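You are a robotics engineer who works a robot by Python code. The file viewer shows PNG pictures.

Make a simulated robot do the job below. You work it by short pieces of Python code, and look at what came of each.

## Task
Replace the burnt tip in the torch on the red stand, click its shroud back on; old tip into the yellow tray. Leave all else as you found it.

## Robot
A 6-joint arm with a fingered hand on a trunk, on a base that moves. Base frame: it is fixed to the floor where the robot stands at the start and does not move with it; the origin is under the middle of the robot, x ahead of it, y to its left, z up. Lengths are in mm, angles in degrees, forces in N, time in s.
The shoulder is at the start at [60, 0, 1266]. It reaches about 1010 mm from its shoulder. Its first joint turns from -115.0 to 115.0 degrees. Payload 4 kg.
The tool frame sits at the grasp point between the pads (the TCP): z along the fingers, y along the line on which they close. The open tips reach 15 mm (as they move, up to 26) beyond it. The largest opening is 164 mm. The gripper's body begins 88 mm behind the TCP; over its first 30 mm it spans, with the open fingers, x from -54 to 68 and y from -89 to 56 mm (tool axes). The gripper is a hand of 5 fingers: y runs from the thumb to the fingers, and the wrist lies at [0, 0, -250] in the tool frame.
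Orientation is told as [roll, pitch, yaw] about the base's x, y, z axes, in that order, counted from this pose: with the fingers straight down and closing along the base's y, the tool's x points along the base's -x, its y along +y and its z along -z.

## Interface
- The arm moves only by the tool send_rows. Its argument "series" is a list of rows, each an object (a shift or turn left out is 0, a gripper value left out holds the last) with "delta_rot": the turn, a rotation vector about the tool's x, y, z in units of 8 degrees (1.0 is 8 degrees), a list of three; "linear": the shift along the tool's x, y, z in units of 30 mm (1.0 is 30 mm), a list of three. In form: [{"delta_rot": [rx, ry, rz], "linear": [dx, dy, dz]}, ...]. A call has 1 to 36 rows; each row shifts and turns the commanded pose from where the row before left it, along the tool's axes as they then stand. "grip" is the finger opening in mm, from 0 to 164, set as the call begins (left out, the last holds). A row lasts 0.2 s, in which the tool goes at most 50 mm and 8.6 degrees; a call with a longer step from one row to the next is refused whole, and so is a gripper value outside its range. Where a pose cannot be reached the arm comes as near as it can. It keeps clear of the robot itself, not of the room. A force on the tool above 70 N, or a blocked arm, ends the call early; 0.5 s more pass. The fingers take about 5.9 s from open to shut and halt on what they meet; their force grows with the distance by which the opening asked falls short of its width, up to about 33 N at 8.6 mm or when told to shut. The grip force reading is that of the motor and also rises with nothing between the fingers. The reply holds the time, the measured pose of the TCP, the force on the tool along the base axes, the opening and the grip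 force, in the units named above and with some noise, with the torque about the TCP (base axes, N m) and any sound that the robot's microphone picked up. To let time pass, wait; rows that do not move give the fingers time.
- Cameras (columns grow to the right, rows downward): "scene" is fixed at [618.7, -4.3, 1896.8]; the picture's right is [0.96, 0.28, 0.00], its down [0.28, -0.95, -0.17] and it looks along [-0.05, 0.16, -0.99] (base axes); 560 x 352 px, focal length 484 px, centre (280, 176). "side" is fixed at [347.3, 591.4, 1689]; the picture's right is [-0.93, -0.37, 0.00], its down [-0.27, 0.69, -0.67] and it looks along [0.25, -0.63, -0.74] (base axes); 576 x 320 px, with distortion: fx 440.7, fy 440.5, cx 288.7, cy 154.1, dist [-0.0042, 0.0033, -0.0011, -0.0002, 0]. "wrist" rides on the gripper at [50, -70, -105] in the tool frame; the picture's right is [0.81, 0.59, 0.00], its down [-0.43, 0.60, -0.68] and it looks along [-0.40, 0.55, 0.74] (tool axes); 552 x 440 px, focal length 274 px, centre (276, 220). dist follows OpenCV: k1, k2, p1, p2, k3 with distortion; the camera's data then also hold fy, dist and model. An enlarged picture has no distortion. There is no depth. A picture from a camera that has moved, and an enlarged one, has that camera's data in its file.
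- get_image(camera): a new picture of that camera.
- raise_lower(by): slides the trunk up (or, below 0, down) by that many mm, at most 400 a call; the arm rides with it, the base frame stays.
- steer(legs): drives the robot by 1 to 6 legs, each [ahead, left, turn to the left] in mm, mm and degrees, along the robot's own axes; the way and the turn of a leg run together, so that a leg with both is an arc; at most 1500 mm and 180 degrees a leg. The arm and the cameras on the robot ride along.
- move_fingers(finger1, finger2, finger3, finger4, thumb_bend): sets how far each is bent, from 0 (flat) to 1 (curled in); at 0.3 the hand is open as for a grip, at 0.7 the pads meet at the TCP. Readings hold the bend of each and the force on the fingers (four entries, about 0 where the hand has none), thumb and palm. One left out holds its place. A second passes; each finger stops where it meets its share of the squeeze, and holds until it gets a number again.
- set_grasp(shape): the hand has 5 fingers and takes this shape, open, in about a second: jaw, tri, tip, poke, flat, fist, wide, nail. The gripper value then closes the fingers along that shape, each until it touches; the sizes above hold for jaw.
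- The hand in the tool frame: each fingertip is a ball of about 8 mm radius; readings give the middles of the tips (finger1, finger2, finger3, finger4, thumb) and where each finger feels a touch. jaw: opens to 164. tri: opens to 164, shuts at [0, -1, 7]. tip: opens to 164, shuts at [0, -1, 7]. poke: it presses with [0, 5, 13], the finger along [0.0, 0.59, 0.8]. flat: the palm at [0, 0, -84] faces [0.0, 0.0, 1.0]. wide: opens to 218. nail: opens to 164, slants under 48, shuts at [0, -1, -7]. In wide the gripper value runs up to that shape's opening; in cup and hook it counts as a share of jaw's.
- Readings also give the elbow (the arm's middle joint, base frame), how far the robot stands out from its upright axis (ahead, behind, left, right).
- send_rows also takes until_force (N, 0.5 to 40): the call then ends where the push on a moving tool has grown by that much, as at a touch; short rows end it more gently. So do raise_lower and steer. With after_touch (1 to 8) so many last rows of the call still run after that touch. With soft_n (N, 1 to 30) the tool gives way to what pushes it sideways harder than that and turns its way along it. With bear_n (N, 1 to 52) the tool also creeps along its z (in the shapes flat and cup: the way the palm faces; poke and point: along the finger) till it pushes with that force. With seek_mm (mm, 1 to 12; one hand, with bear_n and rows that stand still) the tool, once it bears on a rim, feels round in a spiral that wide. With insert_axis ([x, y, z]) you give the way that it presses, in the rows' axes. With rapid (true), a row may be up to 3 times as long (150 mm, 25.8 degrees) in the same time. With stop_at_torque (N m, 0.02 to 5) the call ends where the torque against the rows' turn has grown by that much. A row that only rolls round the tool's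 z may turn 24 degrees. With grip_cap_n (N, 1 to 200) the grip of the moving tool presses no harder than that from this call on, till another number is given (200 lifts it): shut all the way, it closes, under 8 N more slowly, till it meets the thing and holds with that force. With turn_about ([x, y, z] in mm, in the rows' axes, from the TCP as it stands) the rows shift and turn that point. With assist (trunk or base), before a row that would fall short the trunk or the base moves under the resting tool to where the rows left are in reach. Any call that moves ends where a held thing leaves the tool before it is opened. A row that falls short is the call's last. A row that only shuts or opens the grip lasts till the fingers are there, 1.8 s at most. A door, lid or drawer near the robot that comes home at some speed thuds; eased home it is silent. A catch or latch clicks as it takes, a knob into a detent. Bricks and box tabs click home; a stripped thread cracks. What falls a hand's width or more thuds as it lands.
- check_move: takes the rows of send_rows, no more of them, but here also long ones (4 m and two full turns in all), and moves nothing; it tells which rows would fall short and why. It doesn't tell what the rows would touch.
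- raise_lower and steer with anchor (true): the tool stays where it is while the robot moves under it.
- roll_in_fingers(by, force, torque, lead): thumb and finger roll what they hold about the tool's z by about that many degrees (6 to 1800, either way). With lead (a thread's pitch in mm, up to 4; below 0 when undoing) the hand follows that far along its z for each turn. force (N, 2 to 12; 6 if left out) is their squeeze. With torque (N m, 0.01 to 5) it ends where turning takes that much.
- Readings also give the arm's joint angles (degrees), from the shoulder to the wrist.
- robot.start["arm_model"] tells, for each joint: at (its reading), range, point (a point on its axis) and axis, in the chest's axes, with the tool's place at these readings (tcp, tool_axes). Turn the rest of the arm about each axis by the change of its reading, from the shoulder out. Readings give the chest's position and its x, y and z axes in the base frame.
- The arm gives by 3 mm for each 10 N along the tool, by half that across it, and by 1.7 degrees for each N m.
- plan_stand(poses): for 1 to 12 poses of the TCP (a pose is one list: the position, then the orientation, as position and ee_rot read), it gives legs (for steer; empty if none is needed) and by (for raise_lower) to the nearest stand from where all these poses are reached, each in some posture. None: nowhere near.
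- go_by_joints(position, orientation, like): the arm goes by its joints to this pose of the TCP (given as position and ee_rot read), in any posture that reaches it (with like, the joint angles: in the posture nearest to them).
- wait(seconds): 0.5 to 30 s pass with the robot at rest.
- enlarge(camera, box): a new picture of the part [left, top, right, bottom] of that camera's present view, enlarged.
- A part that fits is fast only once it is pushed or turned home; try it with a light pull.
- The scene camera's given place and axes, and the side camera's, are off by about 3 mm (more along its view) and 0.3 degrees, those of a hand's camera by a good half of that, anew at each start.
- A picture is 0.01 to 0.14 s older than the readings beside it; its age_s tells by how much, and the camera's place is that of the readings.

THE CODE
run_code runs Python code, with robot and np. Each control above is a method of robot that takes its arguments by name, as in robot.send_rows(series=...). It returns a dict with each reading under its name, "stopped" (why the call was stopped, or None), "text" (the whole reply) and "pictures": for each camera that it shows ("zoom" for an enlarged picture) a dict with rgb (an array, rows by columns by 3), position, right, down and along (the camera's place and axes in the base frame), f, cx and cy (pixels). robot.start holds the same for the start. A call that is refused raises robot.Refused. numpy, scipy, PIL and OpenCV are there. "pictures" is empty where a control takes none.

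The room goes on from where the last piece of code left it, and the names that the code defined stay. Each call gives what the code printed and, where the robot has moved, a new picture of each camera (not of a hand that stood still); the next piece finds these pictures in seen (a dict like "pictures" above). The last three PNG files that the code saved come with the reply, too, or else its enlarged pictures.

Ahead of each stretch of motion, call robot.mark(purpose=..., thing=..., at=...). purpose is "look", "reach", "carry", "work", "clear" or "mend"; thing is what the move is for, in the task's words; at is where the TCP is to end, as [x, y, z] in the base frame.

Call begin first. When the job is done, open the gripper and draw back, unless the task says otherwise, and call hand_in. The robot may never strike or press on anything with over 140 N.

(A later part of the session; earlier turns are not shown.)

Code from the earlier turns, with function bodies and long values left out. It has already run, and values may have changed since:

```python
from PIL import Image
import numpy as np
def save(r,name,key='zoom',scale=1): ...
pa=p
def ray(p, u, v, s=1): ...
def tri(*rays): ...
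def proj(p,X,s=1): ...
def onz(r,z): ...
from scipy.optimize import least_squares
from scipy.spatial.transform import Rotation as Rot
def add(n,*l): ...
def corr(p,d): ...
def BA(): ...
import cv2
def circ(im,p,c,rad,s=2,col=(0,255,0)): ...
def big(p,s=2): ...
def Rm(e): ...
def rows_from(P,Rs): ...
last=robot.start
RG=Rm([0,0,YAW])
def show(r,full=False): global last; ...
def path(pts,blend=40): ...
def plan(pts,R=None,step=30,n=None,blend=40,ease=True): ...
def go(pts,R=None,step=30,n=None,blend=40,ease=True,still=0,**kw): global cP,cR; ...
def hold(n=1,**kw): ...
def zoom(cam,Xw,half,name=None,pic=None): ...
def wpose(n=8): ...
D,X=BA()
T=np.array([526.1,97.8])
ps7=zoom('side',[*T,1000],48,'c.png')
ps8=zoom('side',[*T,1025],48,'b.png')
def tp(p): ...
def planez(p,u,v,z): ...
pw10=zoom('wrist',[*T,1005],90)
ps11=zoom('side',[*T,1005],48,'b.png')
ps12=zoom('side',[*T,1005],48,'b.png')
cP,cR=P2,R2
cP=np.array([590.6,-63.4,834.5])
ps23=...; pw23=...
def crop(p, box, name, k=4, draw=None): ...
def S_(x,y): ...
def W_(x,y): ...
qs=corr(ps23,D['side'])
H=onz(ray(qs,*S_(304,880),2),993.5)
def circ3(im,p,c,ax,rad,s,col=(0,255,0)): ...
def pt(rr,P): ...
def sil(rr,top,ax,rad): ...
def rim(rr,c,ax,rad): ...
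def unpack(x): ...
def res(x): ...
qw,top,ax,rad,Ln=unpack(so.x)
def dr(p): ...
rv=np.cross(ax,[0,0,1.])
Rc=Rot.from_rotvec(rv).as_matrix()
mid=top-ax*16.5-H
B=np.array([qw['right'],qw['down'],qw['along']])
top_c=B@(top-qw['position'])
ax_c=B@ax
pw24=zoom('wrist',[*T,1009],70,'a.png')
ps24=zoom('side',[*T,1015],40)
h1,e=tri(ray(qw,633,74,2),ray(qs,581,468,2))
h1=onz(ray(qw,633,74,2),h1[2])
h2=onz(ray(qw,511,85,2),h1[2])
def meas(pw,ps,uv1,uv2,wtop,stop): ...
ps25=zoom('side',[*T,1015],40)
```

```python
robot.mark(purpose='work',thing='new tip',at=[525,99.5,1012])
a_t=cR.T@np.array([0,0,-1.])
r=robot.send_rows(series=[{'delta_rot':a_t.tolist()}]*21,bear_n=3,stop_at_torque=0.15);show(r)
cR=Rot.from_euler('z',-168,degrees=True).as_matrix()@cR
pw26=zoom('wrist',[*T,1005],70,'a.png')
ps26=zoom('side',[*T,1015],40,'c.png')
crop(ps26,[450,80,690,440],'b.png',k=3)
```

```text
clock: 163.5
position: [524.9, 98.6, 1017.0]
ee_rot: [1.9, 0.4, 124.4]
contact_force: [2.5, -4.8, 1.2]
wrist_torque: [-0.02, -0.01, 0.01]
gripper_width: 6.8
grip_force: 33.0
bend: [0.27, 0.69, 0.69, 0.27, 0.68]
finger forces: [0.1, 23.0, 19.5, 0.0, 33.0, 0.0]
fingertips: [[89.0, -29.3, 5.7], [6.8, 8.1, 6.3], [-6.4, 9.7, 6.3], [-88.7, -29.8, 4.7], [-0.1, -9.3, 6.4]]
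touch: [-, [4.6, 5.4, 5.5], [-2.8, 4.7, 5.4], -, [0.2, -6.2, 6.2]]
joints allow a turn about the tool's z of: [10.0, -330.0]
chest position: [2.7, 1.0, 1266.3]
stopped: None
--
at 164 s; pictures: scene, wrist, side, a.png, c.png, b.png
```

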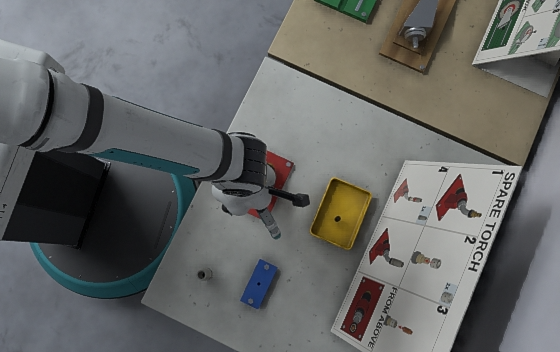

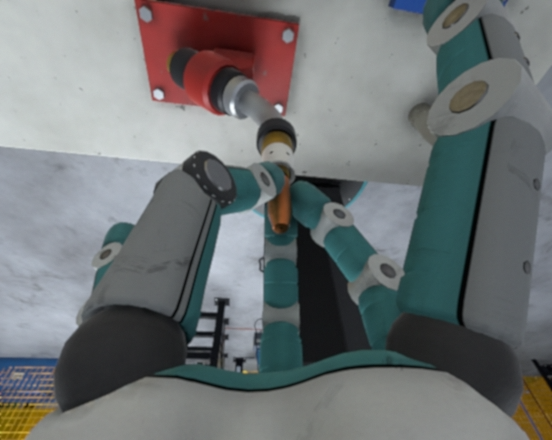

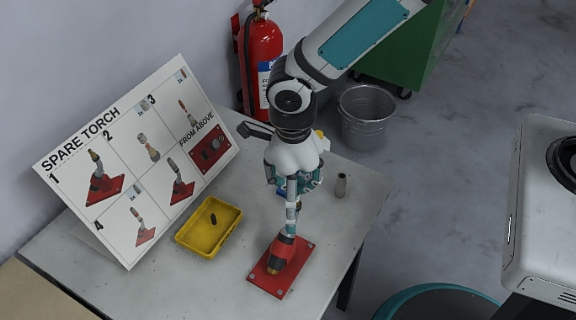

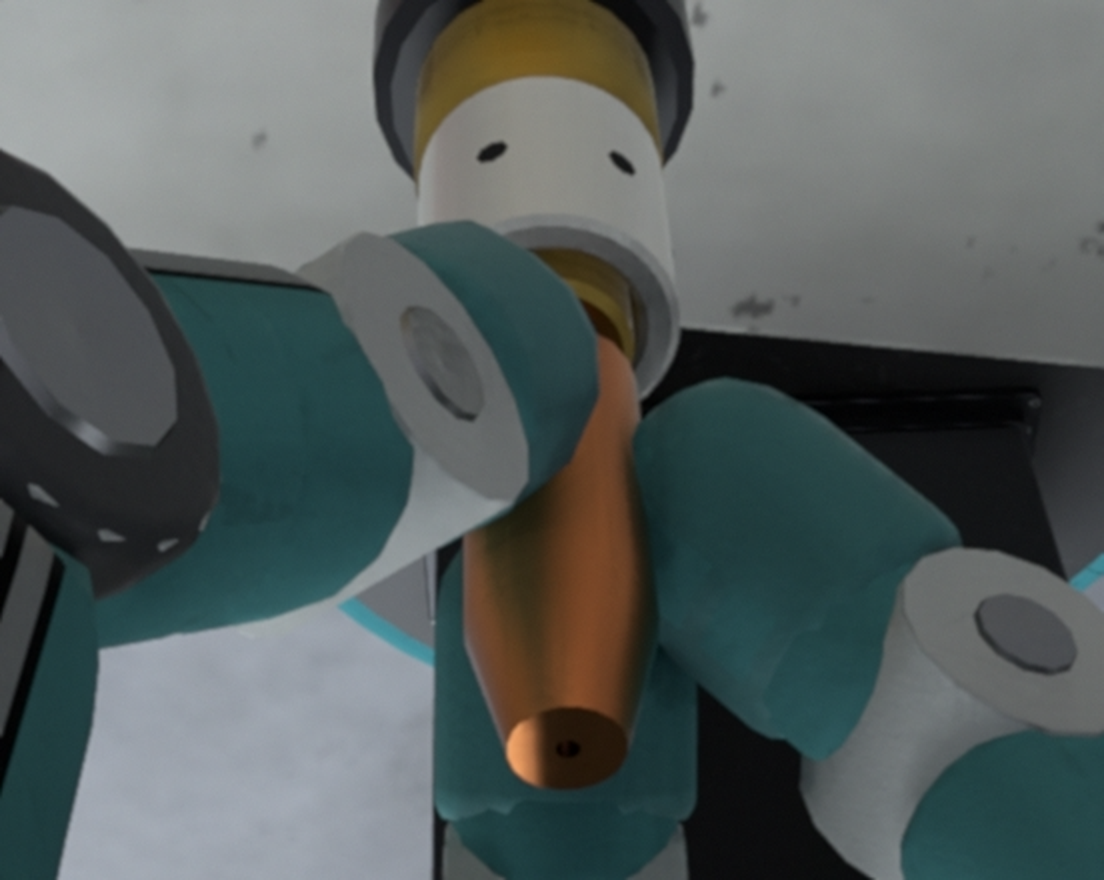

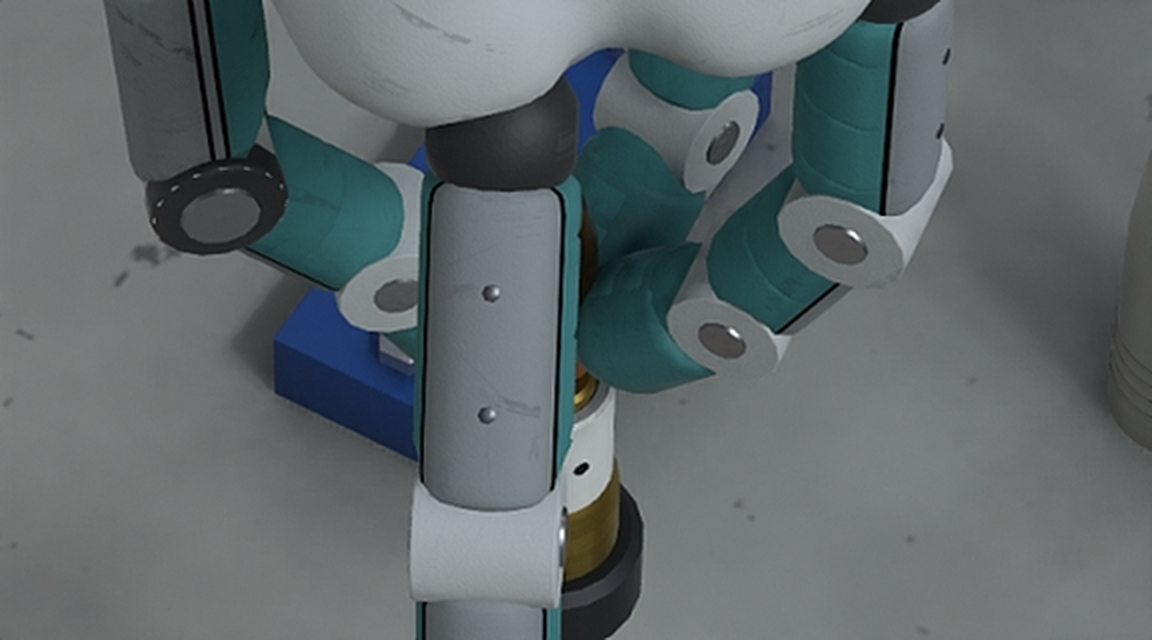

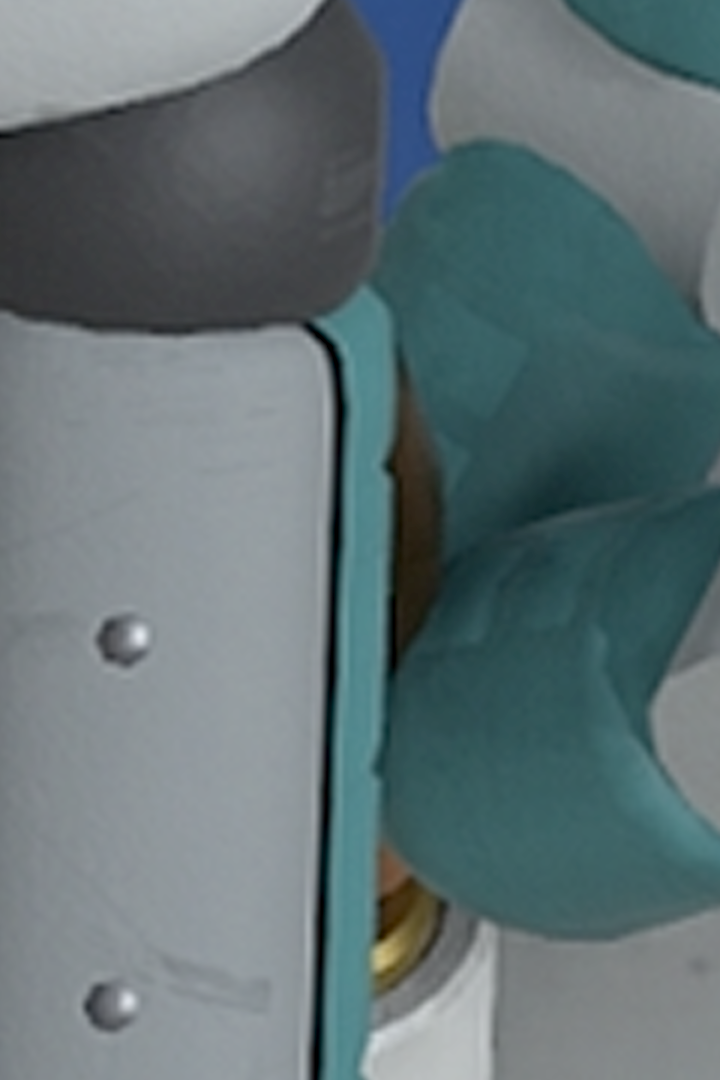

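```python
cP=np.array([525.1,99.7,1017.0])
r=hold(1,grip=18)
r=go([cP+[0,0,0.8]],R=Rm([0,0,-68]),n=21,ease=False)
pw27=zoom('wrist',[*T,1005],70,'a.png')
ps27=zoom('side',[*T,1015],40)
crop(ps27,[450,80,690,440],'b.png',k=3)
```

```text
clock: 165.9
position: [525.4, 99.6, 1017.4]
ee_rot: [2.0, 0.4, 124.3]
contact_force: [0.3, 0.7, -0.2]
mean force: [-0.39, -0.3, 0.13]
wrist_torque: [0.05, 0.0, 0.02]
gripper_width: 18.1
grip_force: 0.0
bend: [0.12, 0.66, 0.66, 0.11, 0.66]
finger forces: [0.1, 0.0, 0.0, 0.0, 0.0, 0.0]
fingertips: [[107.1, -35.1, -5.9], [10.1, 13.6, 7.1], [-10.0, 15.0, 6.2], [-107.0, -34.9, -6.2], [0.1, -15.6, 4.9]]
joints allow a turn about the tool's z of: [10.0, -330.0]
chest position: [2.0, 2.0, 1266.2]
stopped: None
--
clock: 170.5
position: [525.2, 100.9, 1016.9]
ee_rot: [-0.1, 0.3, -67.5]
contact_force: [0.1, -0.2, 0.1]
wrist_torque: [-0.02, -0.01, -0.01]
gripper_width: 18.9
grip_force: 0.0
bend: [0.0, 0.66, 0.66, 0.0, 0.65]
finger forces: [0.0, 0.0, 0.1, 0.0, 0.1, 0.0]
fingertips: [[111.9, -37.2, -9.9], [10.1, 13.6, 7.1], [-9.9, 12.6, 6.3], [-113.5, -35.9, -11.2], [-0.3, -17.3, 6.0]]
joints allow a turn about the tool's z of: [180.0, -160.0]
chest position: [1.9, 2.0, 1266.2]
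stopped: None
--
at 170 s; pictures: scene, wrist, side, a.png, b.png
```

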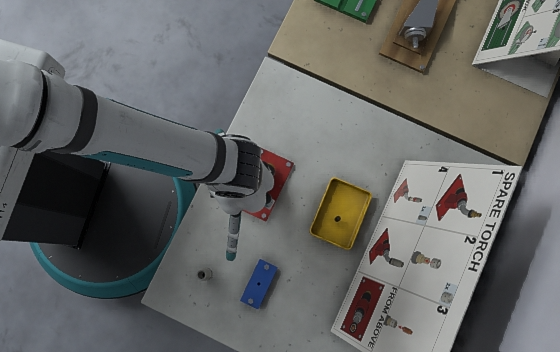

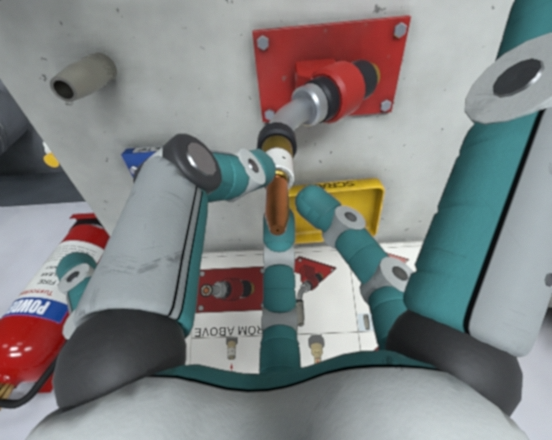

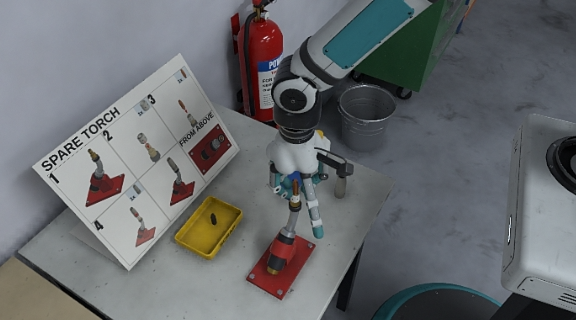

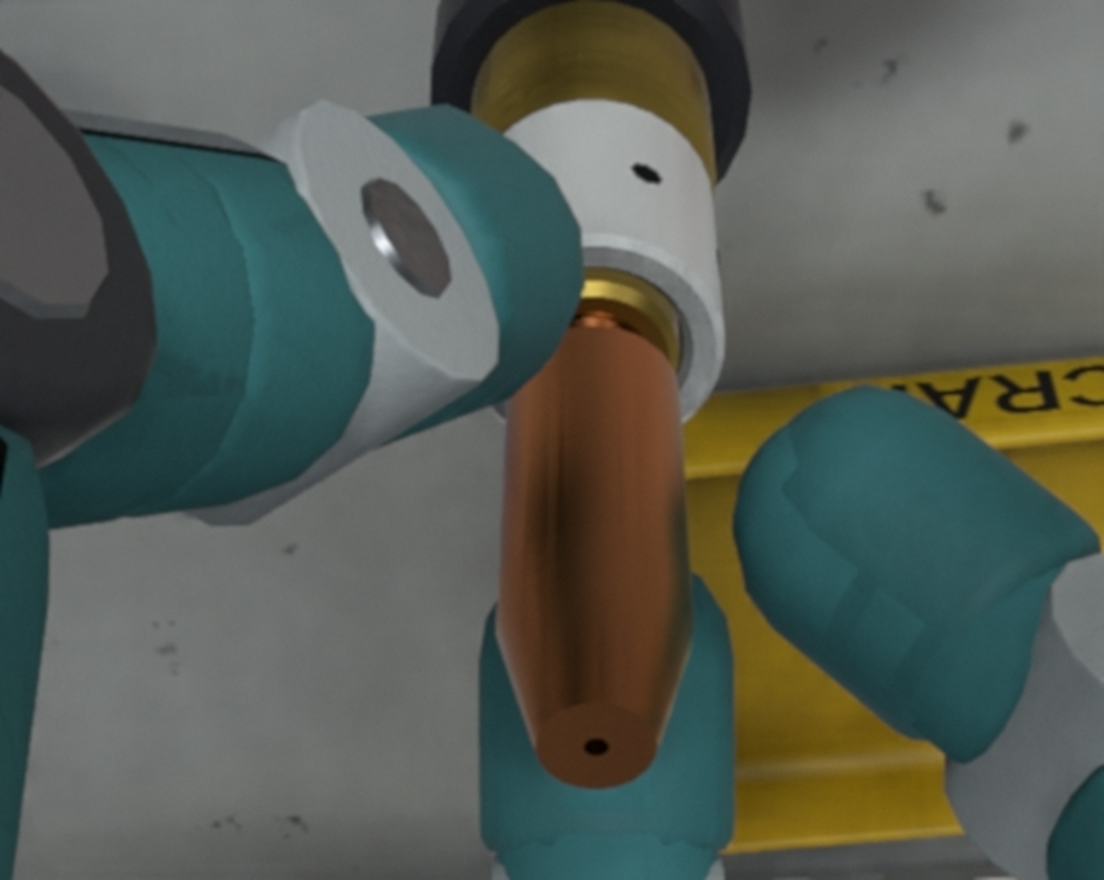

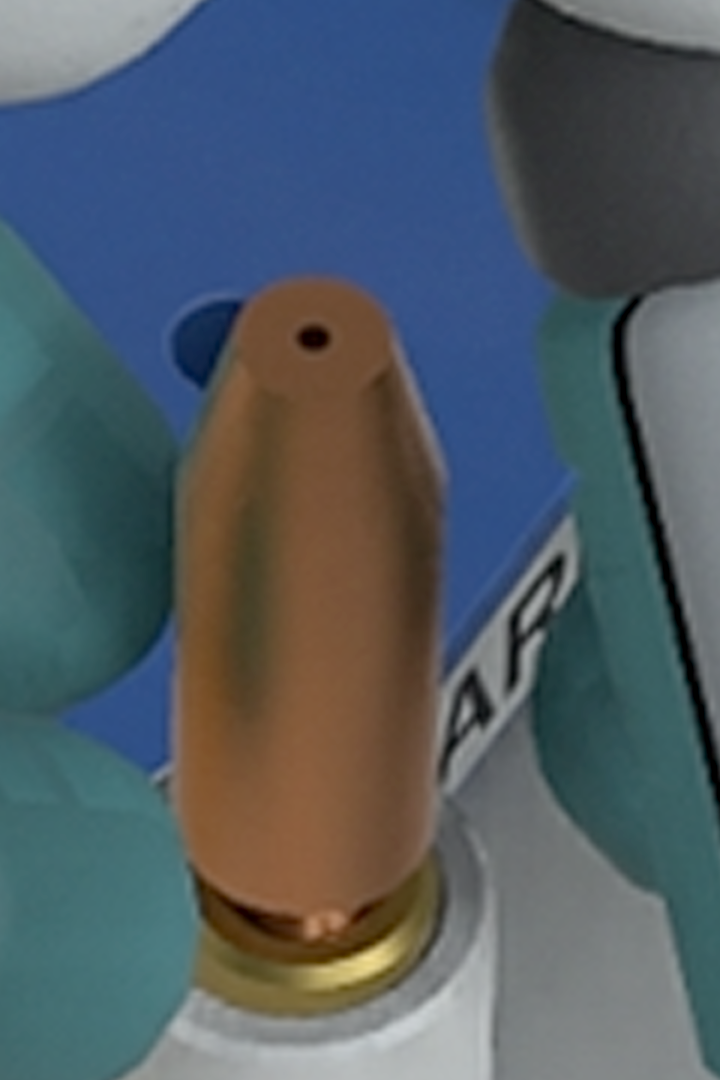

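```python
robot.mark(purpose='work',thing='new tip',at=[525,99.5,1013])
r=go([cP-1.0*pw27['right']*[1,1,0]],n=1,grip=15)
r=robot.roll_in_fingers(by=1750,force=10,lead=1.25,torque=0.18);show(r)
pw28=zoom('wrist',[*T,1005],70,'a.png')
ps28=zoom('side',[*T,1015],40,'c.png')
crop(ps28,[450,80,690,440],'b.png',k=3)
```

```text
clock: 171.2
position: [523.2, 99.8, 1016.3]
ee_rot: [-0.1, 0.3, -67.5]
contact_force: [0.7, 0.8, -0.3]
wrist_torque: [0.02, -0.02, 0.03]
gripper_width: 16.9
grip_force: 0.1
bend: [0.0, 0.69, 0.68, 0.0, 0.66]
finger forces: [0.1, 1.1, 1.4, 0.1, 0.4, 0.0]
fingertips: [[111.9, -37.2, -9.9], [6.8, 10.3, 5.6], [-7.9, 11.1, 5.5], [-112.7, -37.4, -9.5], [0.1, -13.3, 4.9]]
touch: [-, [3.2, 5.9, 4.5], [-4.7, 6.2, 5.4], -, [-1.7, -5.2, 4.9]]
joints allow a turn about the tool's z of: [180.0, -160.0]
chest position: [2.0, 1.9, 1266.1]
stopped: None
--
clock: 236.5
position: [524.5, 101.0, 1008.8]
ee_rot: [0.2, -1.3, 131.7]
contact_force: [-0.4, 0.9, 1.1]
mean force: [0.34, 0.37, -0.88]
wrist_torque: [-0.02, 0.01, 0.01]
gripper_width: 22.9
grip_force: 0.1
bend: [0.06, 0.65, 0.65, 0.0, 0.64]
finger forces: [0.1, 0.0, 0.0, 0.1, 0.0, 0.0]
fingertips: [[109.2, -34.9, -7.2], [12.1, 15.3, 6.6], [-10.8, 14.8, 7.0], [-112.5, -35.8, -9.1], [0.0, -19.0, 6.4]]
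chest position: [1.9, 1.9, 1266.2]
fingers rolled: 1240.0
strokes: 8
stopped: None
--
at 237 s; pictures: scene, wrist, side, a.png, c.png, b.png
```

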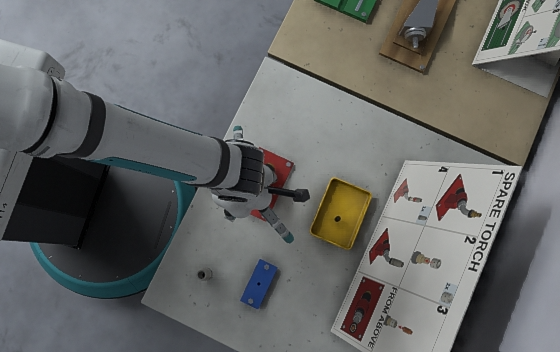

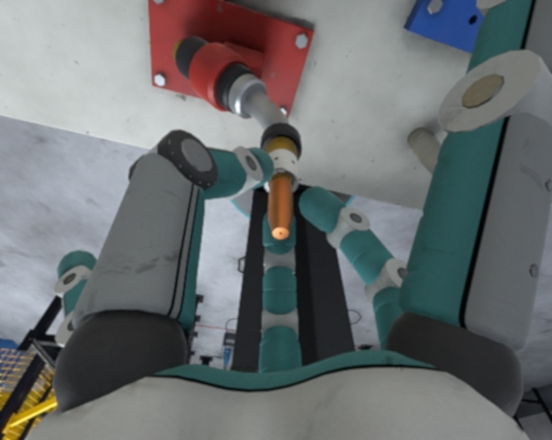

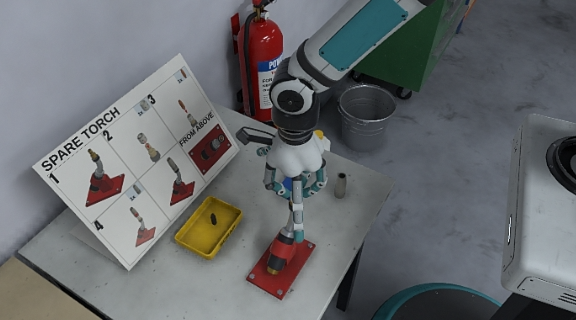

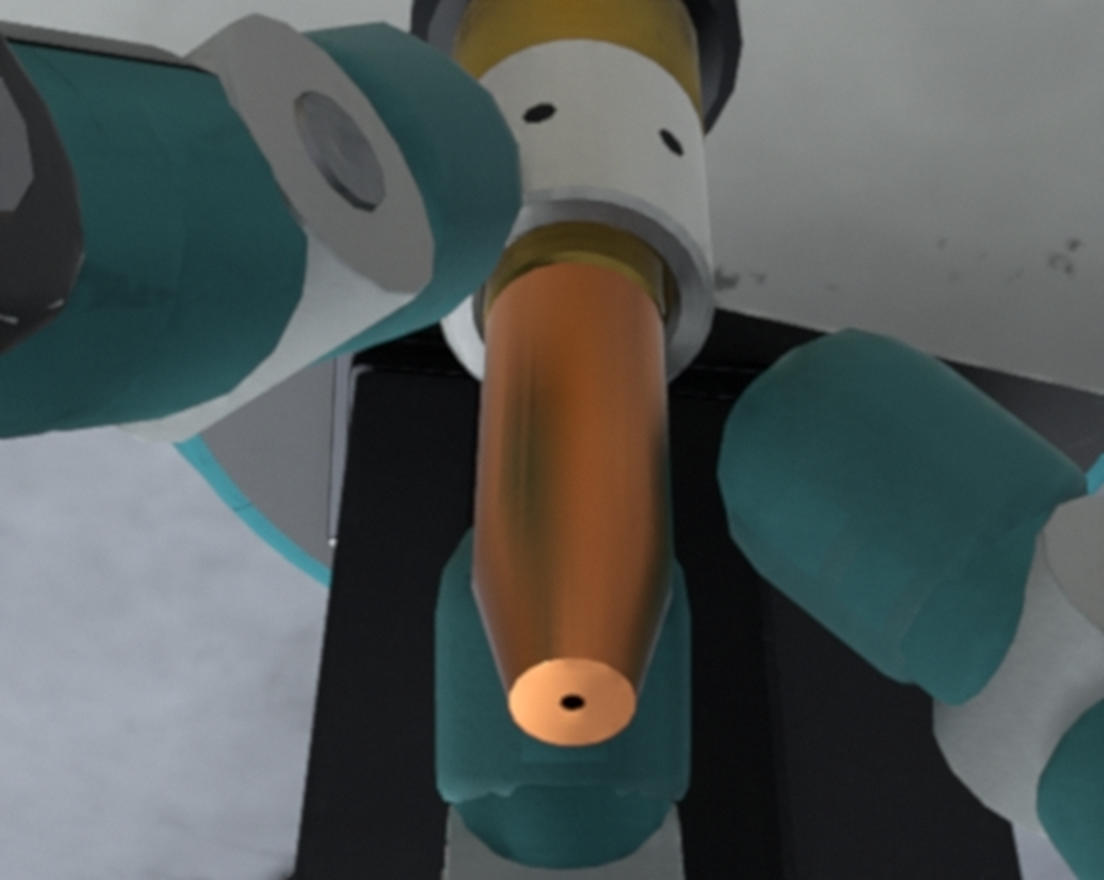

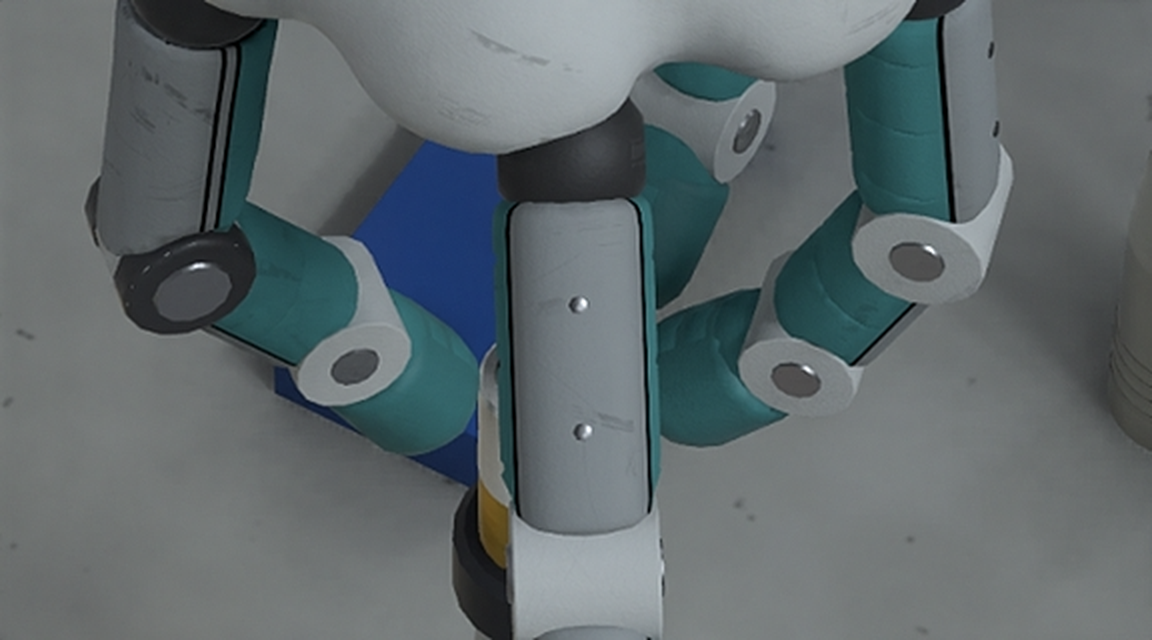

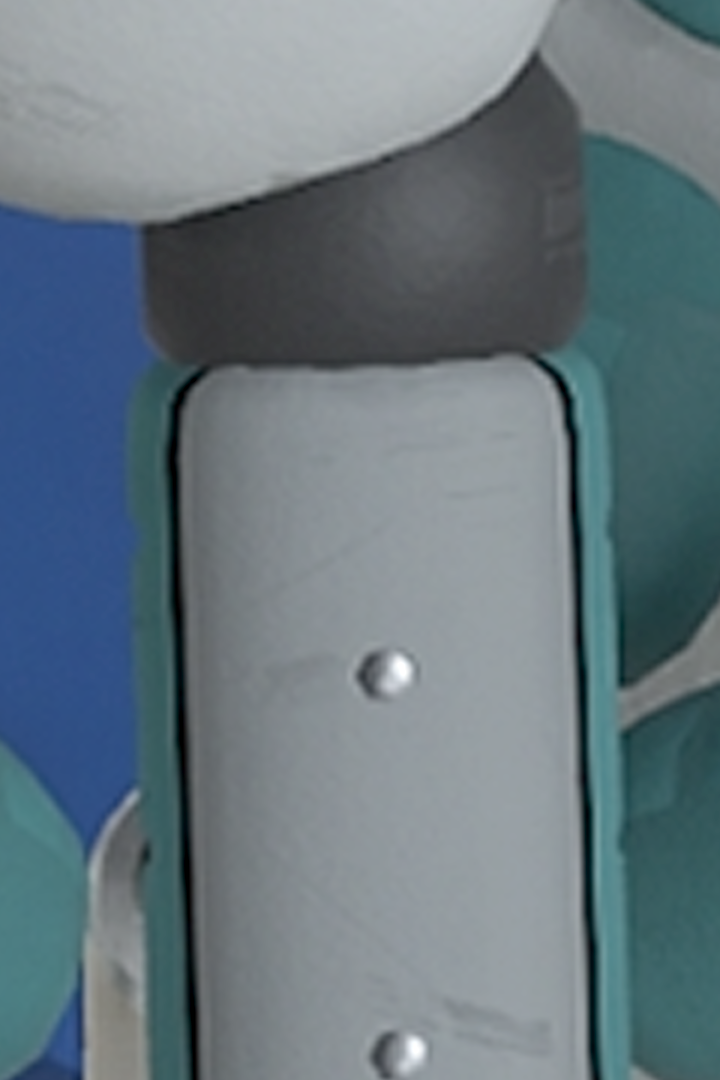

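```python
print(last['text'])
cP=np.array(r['position'],float);cR=Rm(r['ee_rot'])
n=22;tg=np.array([524.6,99.3,1013.5])
P=[cP+(tg-cP)*min(1,i/8) for i in range(n+1)]
e0=np.array(r['ee_rot']);e1=np.array([0,0,308.])
Rs=[Rm(e0+(e1-e0)*i/n) for i in range(n+1)]
r=robot.send_rows(series=rows_from(P,Rs));show(r);cP=tg;cR=RG
pw29=zoom('wrist',[*T,1005],90,'a.png')
ps29=zoom('side',[*T,1015],40)
crop(ps29,[450,80,690,440],'b.png',k=3)
ps29b=zoom('side',[*T,1005],48,'c.png')
print([(p['cx'],p['cy'],p['f']) for p in (pw10,pw29)])
oldtop=onz(ray(ps8,558,274,2),1028);print('old tip top in crop',(proj(ps29,oldtop,2)-[450,80])*3)
```

```text
clock: 236.5
position: [524.5, 101.0, 1008.8]
ee_rot: [0.2, -1.3, 131.7]
contact_force: [-0.4, 0.9, 1.1]
mean force: [0.34, 0.37, -0.88]
wrist_torque: [-0.02, 0.01, 0.01]
gripper_width: 22.9
grip_force: 0.1
shape: tip
bend: [0.06, 0.65, 0.65, 0.0, 0.64]
finger forces: [0.1, 0.0, 0.0, 0.1, 0.0, 0.0]
fingertips: [[109.2, -34.9, -7.2], [12.1, 15.3, 6.6], [-10.8, 14.8, 7.0], [-112.5, -35.8, -9.1], [0.0, -19.0, 6.4]]
joint angles: [-11.5, 28.3, 0.0, 114.4, 1.6, 38.1, 148.4]
elbow: [256.6, 39.8, 1562.0]
trunk travel left (down, up): [-794.0, 196.0]
robot x, y, heading: [-0.9, -1.5, -0.2]
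stands out: [644.0, 308.0, 308.0, 308.0]
chest position: [1.9, 1.9, 1266.2]
chest axes: [[1.0, 0.0, -0.0015], [0.0, 1.0, -0.0012], [0.0015, 0.0012, 1.0]]
fingers rolled: 1240.0
strokes: 8
clock: 241.3
position: [526.1, 97.4, 1015.7]
ee_rot: [-0.2, -0.4, -51.7]
contact_force: [-0.1, -0.6, 0.8]
wrist_torque: [0.0, -0.03, -0.03]
gripper_width: 22.9
grip_force: 0.1
bend: [0.0, 0.65, 0.65, 0.0, 0.64]
finger forces: [0.0, 0.0, 0.1, 0.1, 0.0, 0.0]
fingertips: [[110.5, -36.6, -8.8], [11.6, 15.8, 5.7], [-10.8, 14.8, 7.0], [-113.4, -37.2, -10.6], [0.0, -19.0, 6.4]]
joints allow a turn about the tool's z of: [190.0, -140.0]
chest position: [1.9, 1.9, 1266.2]
stopped: None
--
[(276.0, 298.2, 838.6), (272.9, 301.3, 838.6)]
old tip top in crop [313.56557521 403.72555099]
at 241 s; pictures: scene, wrist, side, a.png, b.png, c.png
```

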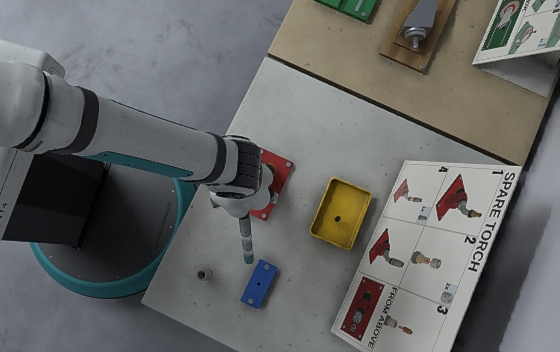

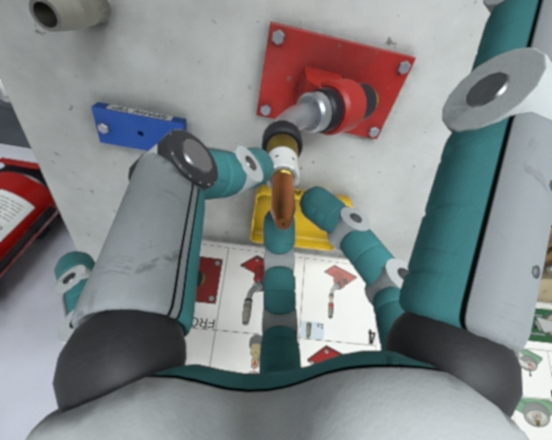

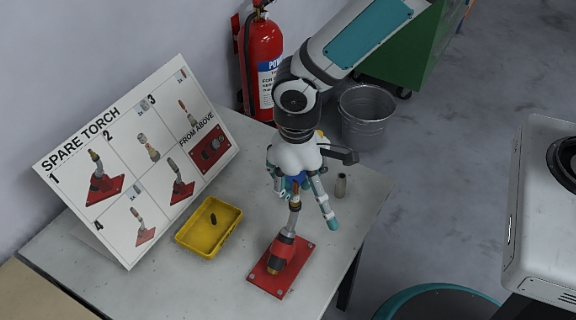

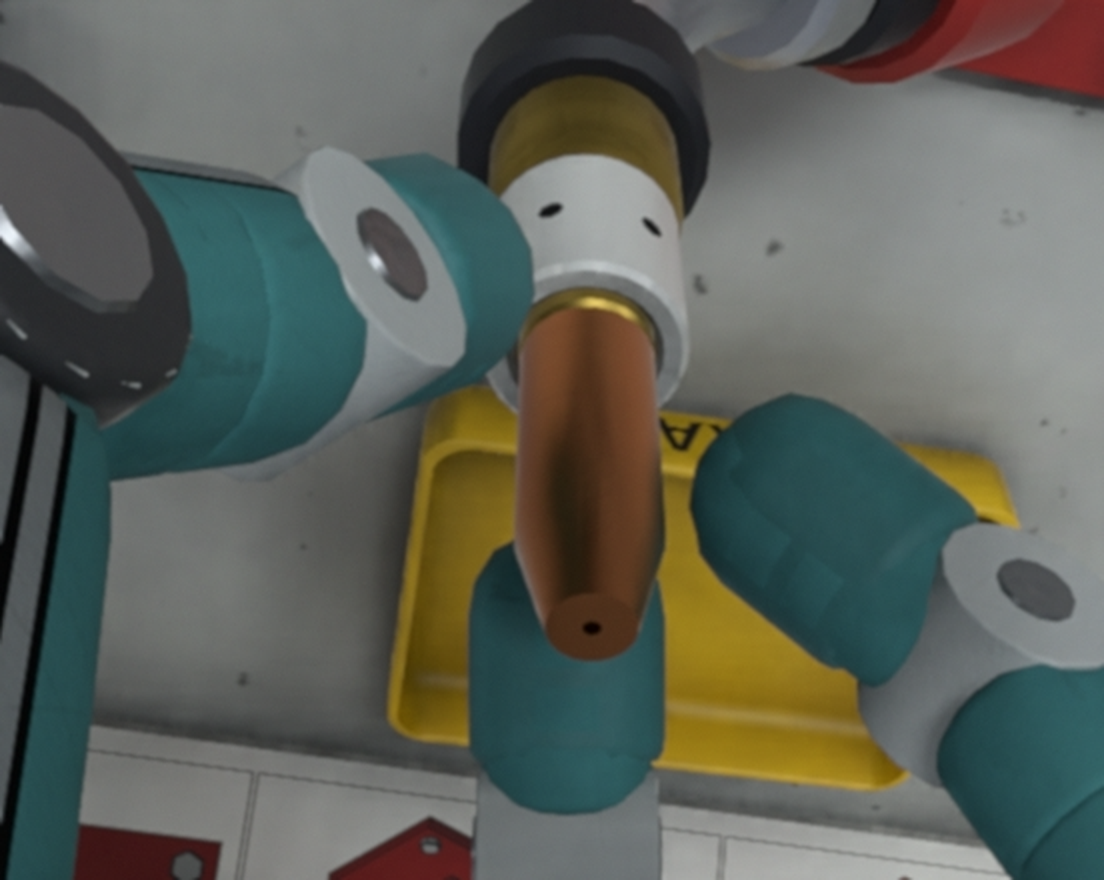

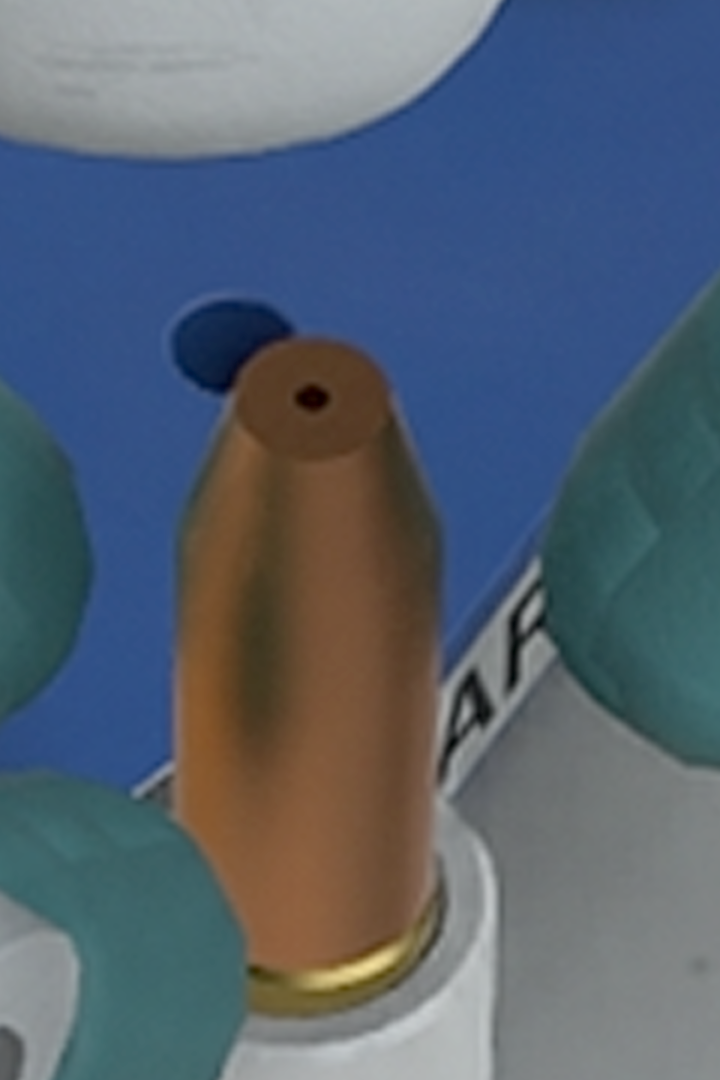

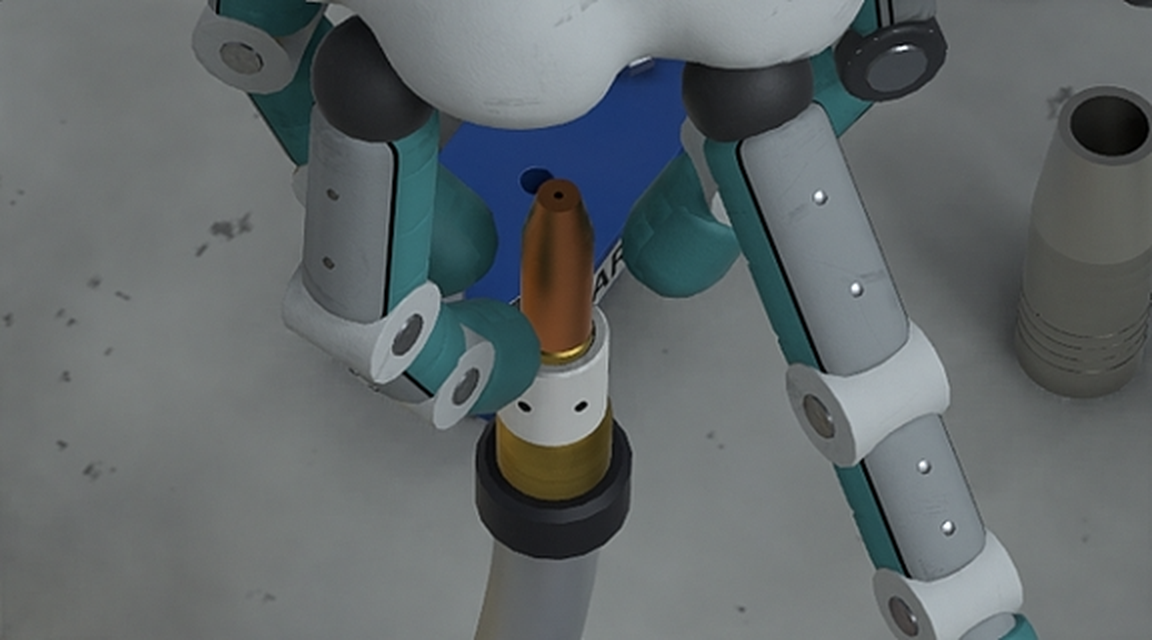

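```python
r=go([cP+[-0.3,1.0,-0.5]],n=1,still=8,grip=3)
r=robot.send_rows(series=[{'delta_rot':[0,0,5/8],'linear':[0,0,1.25*5/360/30]}]*36,stop_at_torque=0.15);show(r)
pw30=zoom('wrist',[*T,1005],90,'a.png')
ps30=zoom('side',[*T,1015],40)
crop(ps30,[450,80,690,440],'b.png',k=3)
```

```text
clock: 243.4
position: [525.1, 99.3, 1013.7]
ee_rot: [-0.1, -0.5, -52.0]
contact_force: [2.5, -1.0, 0.0]
mean force: [1.45, -0.33, 0.42]
wrist_torque: [0.01, -0.11, 0.01]
gripper_width: 8.5
grip_force: 33.1
bend: [0.25, 0.69, 0.69, 0.25, 0.67]
finger forces: [0.0, 20.1, 18.7, 0.0, 29.4, 0.0]
fingertips: [[92.5, -29.1, 4.1], [7.0, 8.8, 6.3], [-7.0, 8.6, 5.9], [-91.2, -30.6, 4.2], [0.7, -10.1, 4.6]]
touch: [-, [4.2, 5.3, 5.4], [-3.3, 5.3, 6.3], -, [1.5, -4.9, 4.4]]
joints allow a turn about the tool's z of: [190.0, -140.0]
chest position: [2.4, 1.8, 1266.1]
stopped: None
--
clock: 248.2
position: [523.2, 97.9, 1012.8]
ee_rot: [0.5, -0.2, -142.5]
contact_force: [-1.4, -0.4, 0.1]
wrist_torque: [0.0, -0.01, 0.16]
gripper_width: 8.8
grip_force: 32.6
bend: [0.27, 0.68, 0.7, 0.27, 0.67]
finger forces: [0.1, 24.4, 19.8, 0.0, 33.4, 0.0]
fingertips: [[89.0, -28.9, 4.5], [9.9, 6.8, 6.2], [-3.6, 9.6, 5.8], [-88.9, -29.1, 4.5], [0.7, -10.1, 4.6]]
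touch: [-, [5.6, 3.5, 5.7], [-0.6, 5.7, 6.6], -, [0.5, -5.2, 5.1]]
joints allow a turn about the tool's z of: [100.0, -230.0]
chest position: [1.6, 1.9, 1266.2]
stopped in row 19: the torque grew by the amount asked; the commanded pose is now the measured one
stopped: stopped in row 19: the torque grew by the amount asked; the commanded pose is now the measured one
--
at 248 s; pictures: scene, wrist, side, a.png, b.png
```

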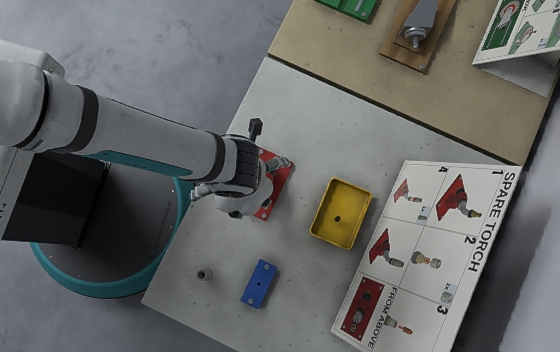

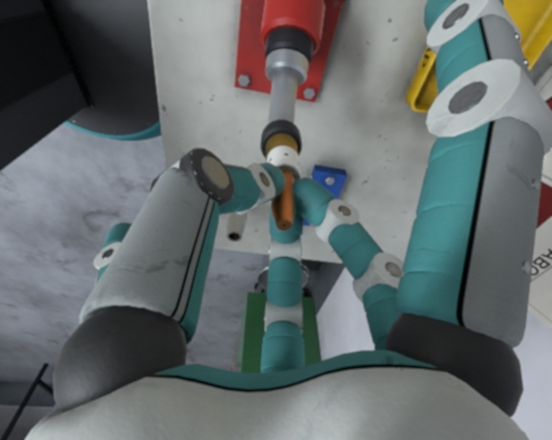

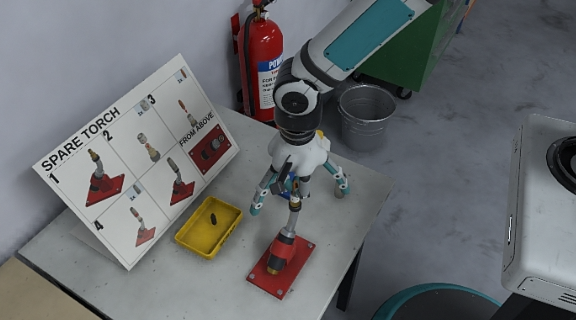

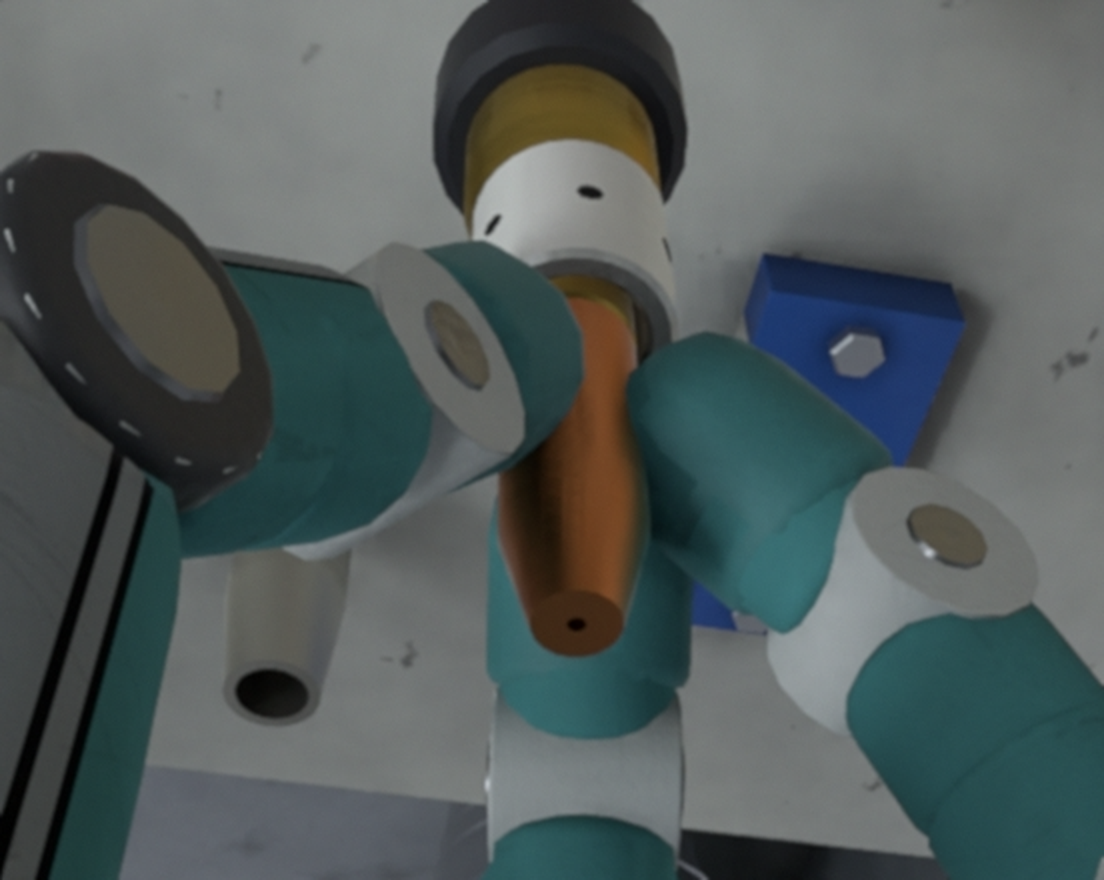

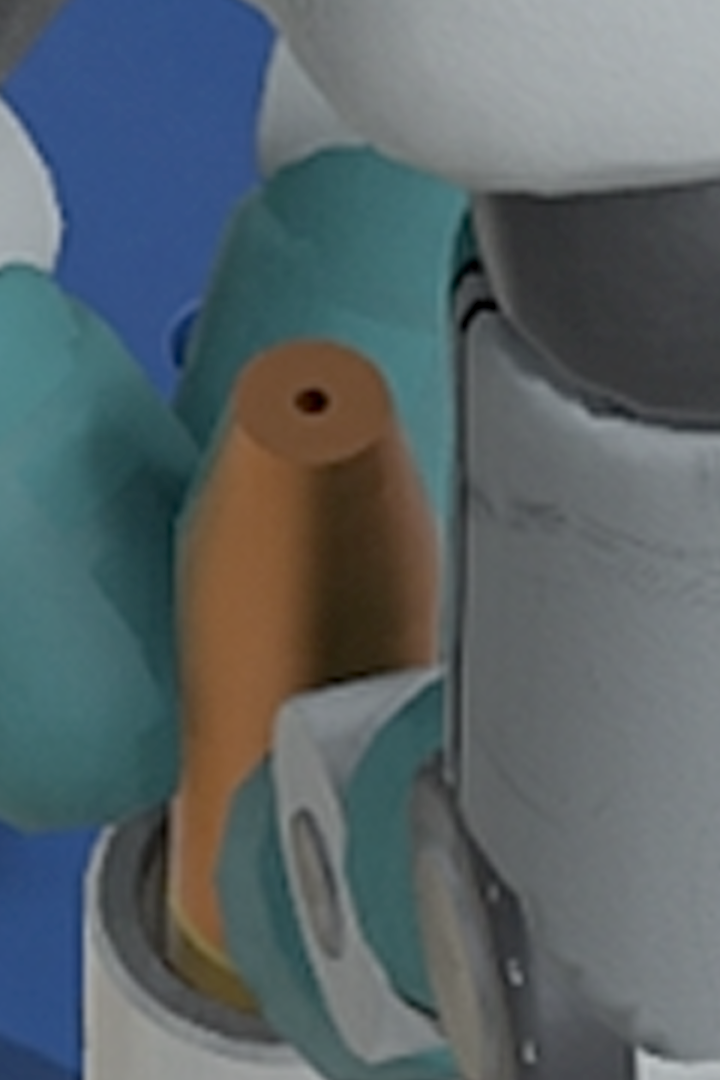

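```python
def cen(p,Xw):
    u,v=proj(p,Xw);g=p['rgb'].astype(float).mean(2);g=cv2.GaussianBlur(g,(0,0),0.6)
    i,j=int(v),int(u);w=g[i-4:i+5,j-4:j+5];yy,xx=np.mgrid[i-4:i+5,j-4:j+5]+0.5
    f=lambda x:(x[0]-x[1]*np.exp(-((xx-x[2])**2+(yy-x[3])**2*1.3)/(2*x[4]**2))-w).ravel()
    s=least_squares(f,[w.max(),np.ptp(w),u,v,2]).x
    return (proj(ps30,onz(ray(p,s[2],s[3]),1028),2)-[450,80])*3
for n,p in [('old',ps7),('old',ps8),('old',ps11),('old',ps12),('old',pa),('pre',ps29),('pre',ps29b),('new',ps30),('new',zoom('side',[*T,1005],48)),('new',zoom('side',[*T,1000],48))]: print(n,cen(p,oldtop).round(1))
Image.fromarray(ps30['rgb']).save('a.png')
```

```text
old [314.4 403.4]
old [315.8 402.8]
old [315.9 402.8]
old [316.8 402.2]
old [317.2 402.4]
pre [312.3 397.9]
pre [314.4 398.5]
new [313.  400.9]
new [314.2 401.9]
new [312.7 401.4]
at 248 s; pictures: a.png
```

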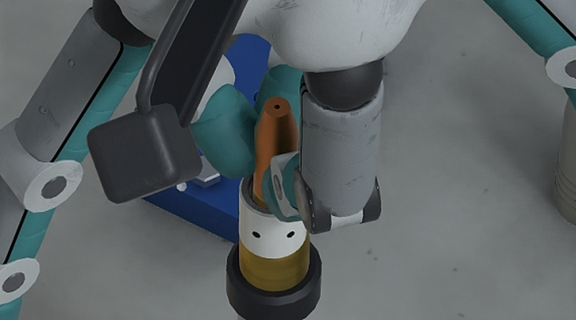

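```python
r=robot.send_rows(series=[{'delta_rot':[0,0,2/8]}]*9,stop_at_torque=0.09);show(r)
ps31=zoom('side',[*T,1015],40);print(cen(ps31,oldtop))
pw31=zoom('wrist',[*T,1005],90,'a.png')
```

```text
clock: 249.4
position: [523.2, 98.0, 1012.8]
ee_rot: [0.6, -0.4, -145.7]
contact_force: [-3.1, 1.6, 0.3]
wrist_torque: [0.03, 0.01, 0.22]
gripper_width: 8.8
grip_force: 32.5
bend: [0.27, 0.69, 0.7, 0.27, 0.67]
finger forces: [0.0, 23.5, 19.4, 0.1, 35.8, 0.0]
fingertips: [[89.0, -28.9, 4.5], [8.9, 7.2, 5.6], [-3.6, 9.6, 5.8], [-88.9, -29.1, 4.5], [0.7, -10.1, 4.6]]
touch: [-, [5.9, 3.8, 5.3], [-1.4, 5.0, 5.9], -, [0.4, -5.9, 4.5]]
joints allow a turn about the tool's z of: [100.0, -240.0]
chest position: [1.6, 2.1, 1266.2]
stopped in row 4: the torque grew by the amount asked; the commanded pose is now the measured one
stopped: stopped in row 4: the torque grew by the amount asked; the commanded pose is now the measured one
--
[313.51921324 400.9191401 ]
at 249 s; pictures: scene, wrist, side, a.png
```

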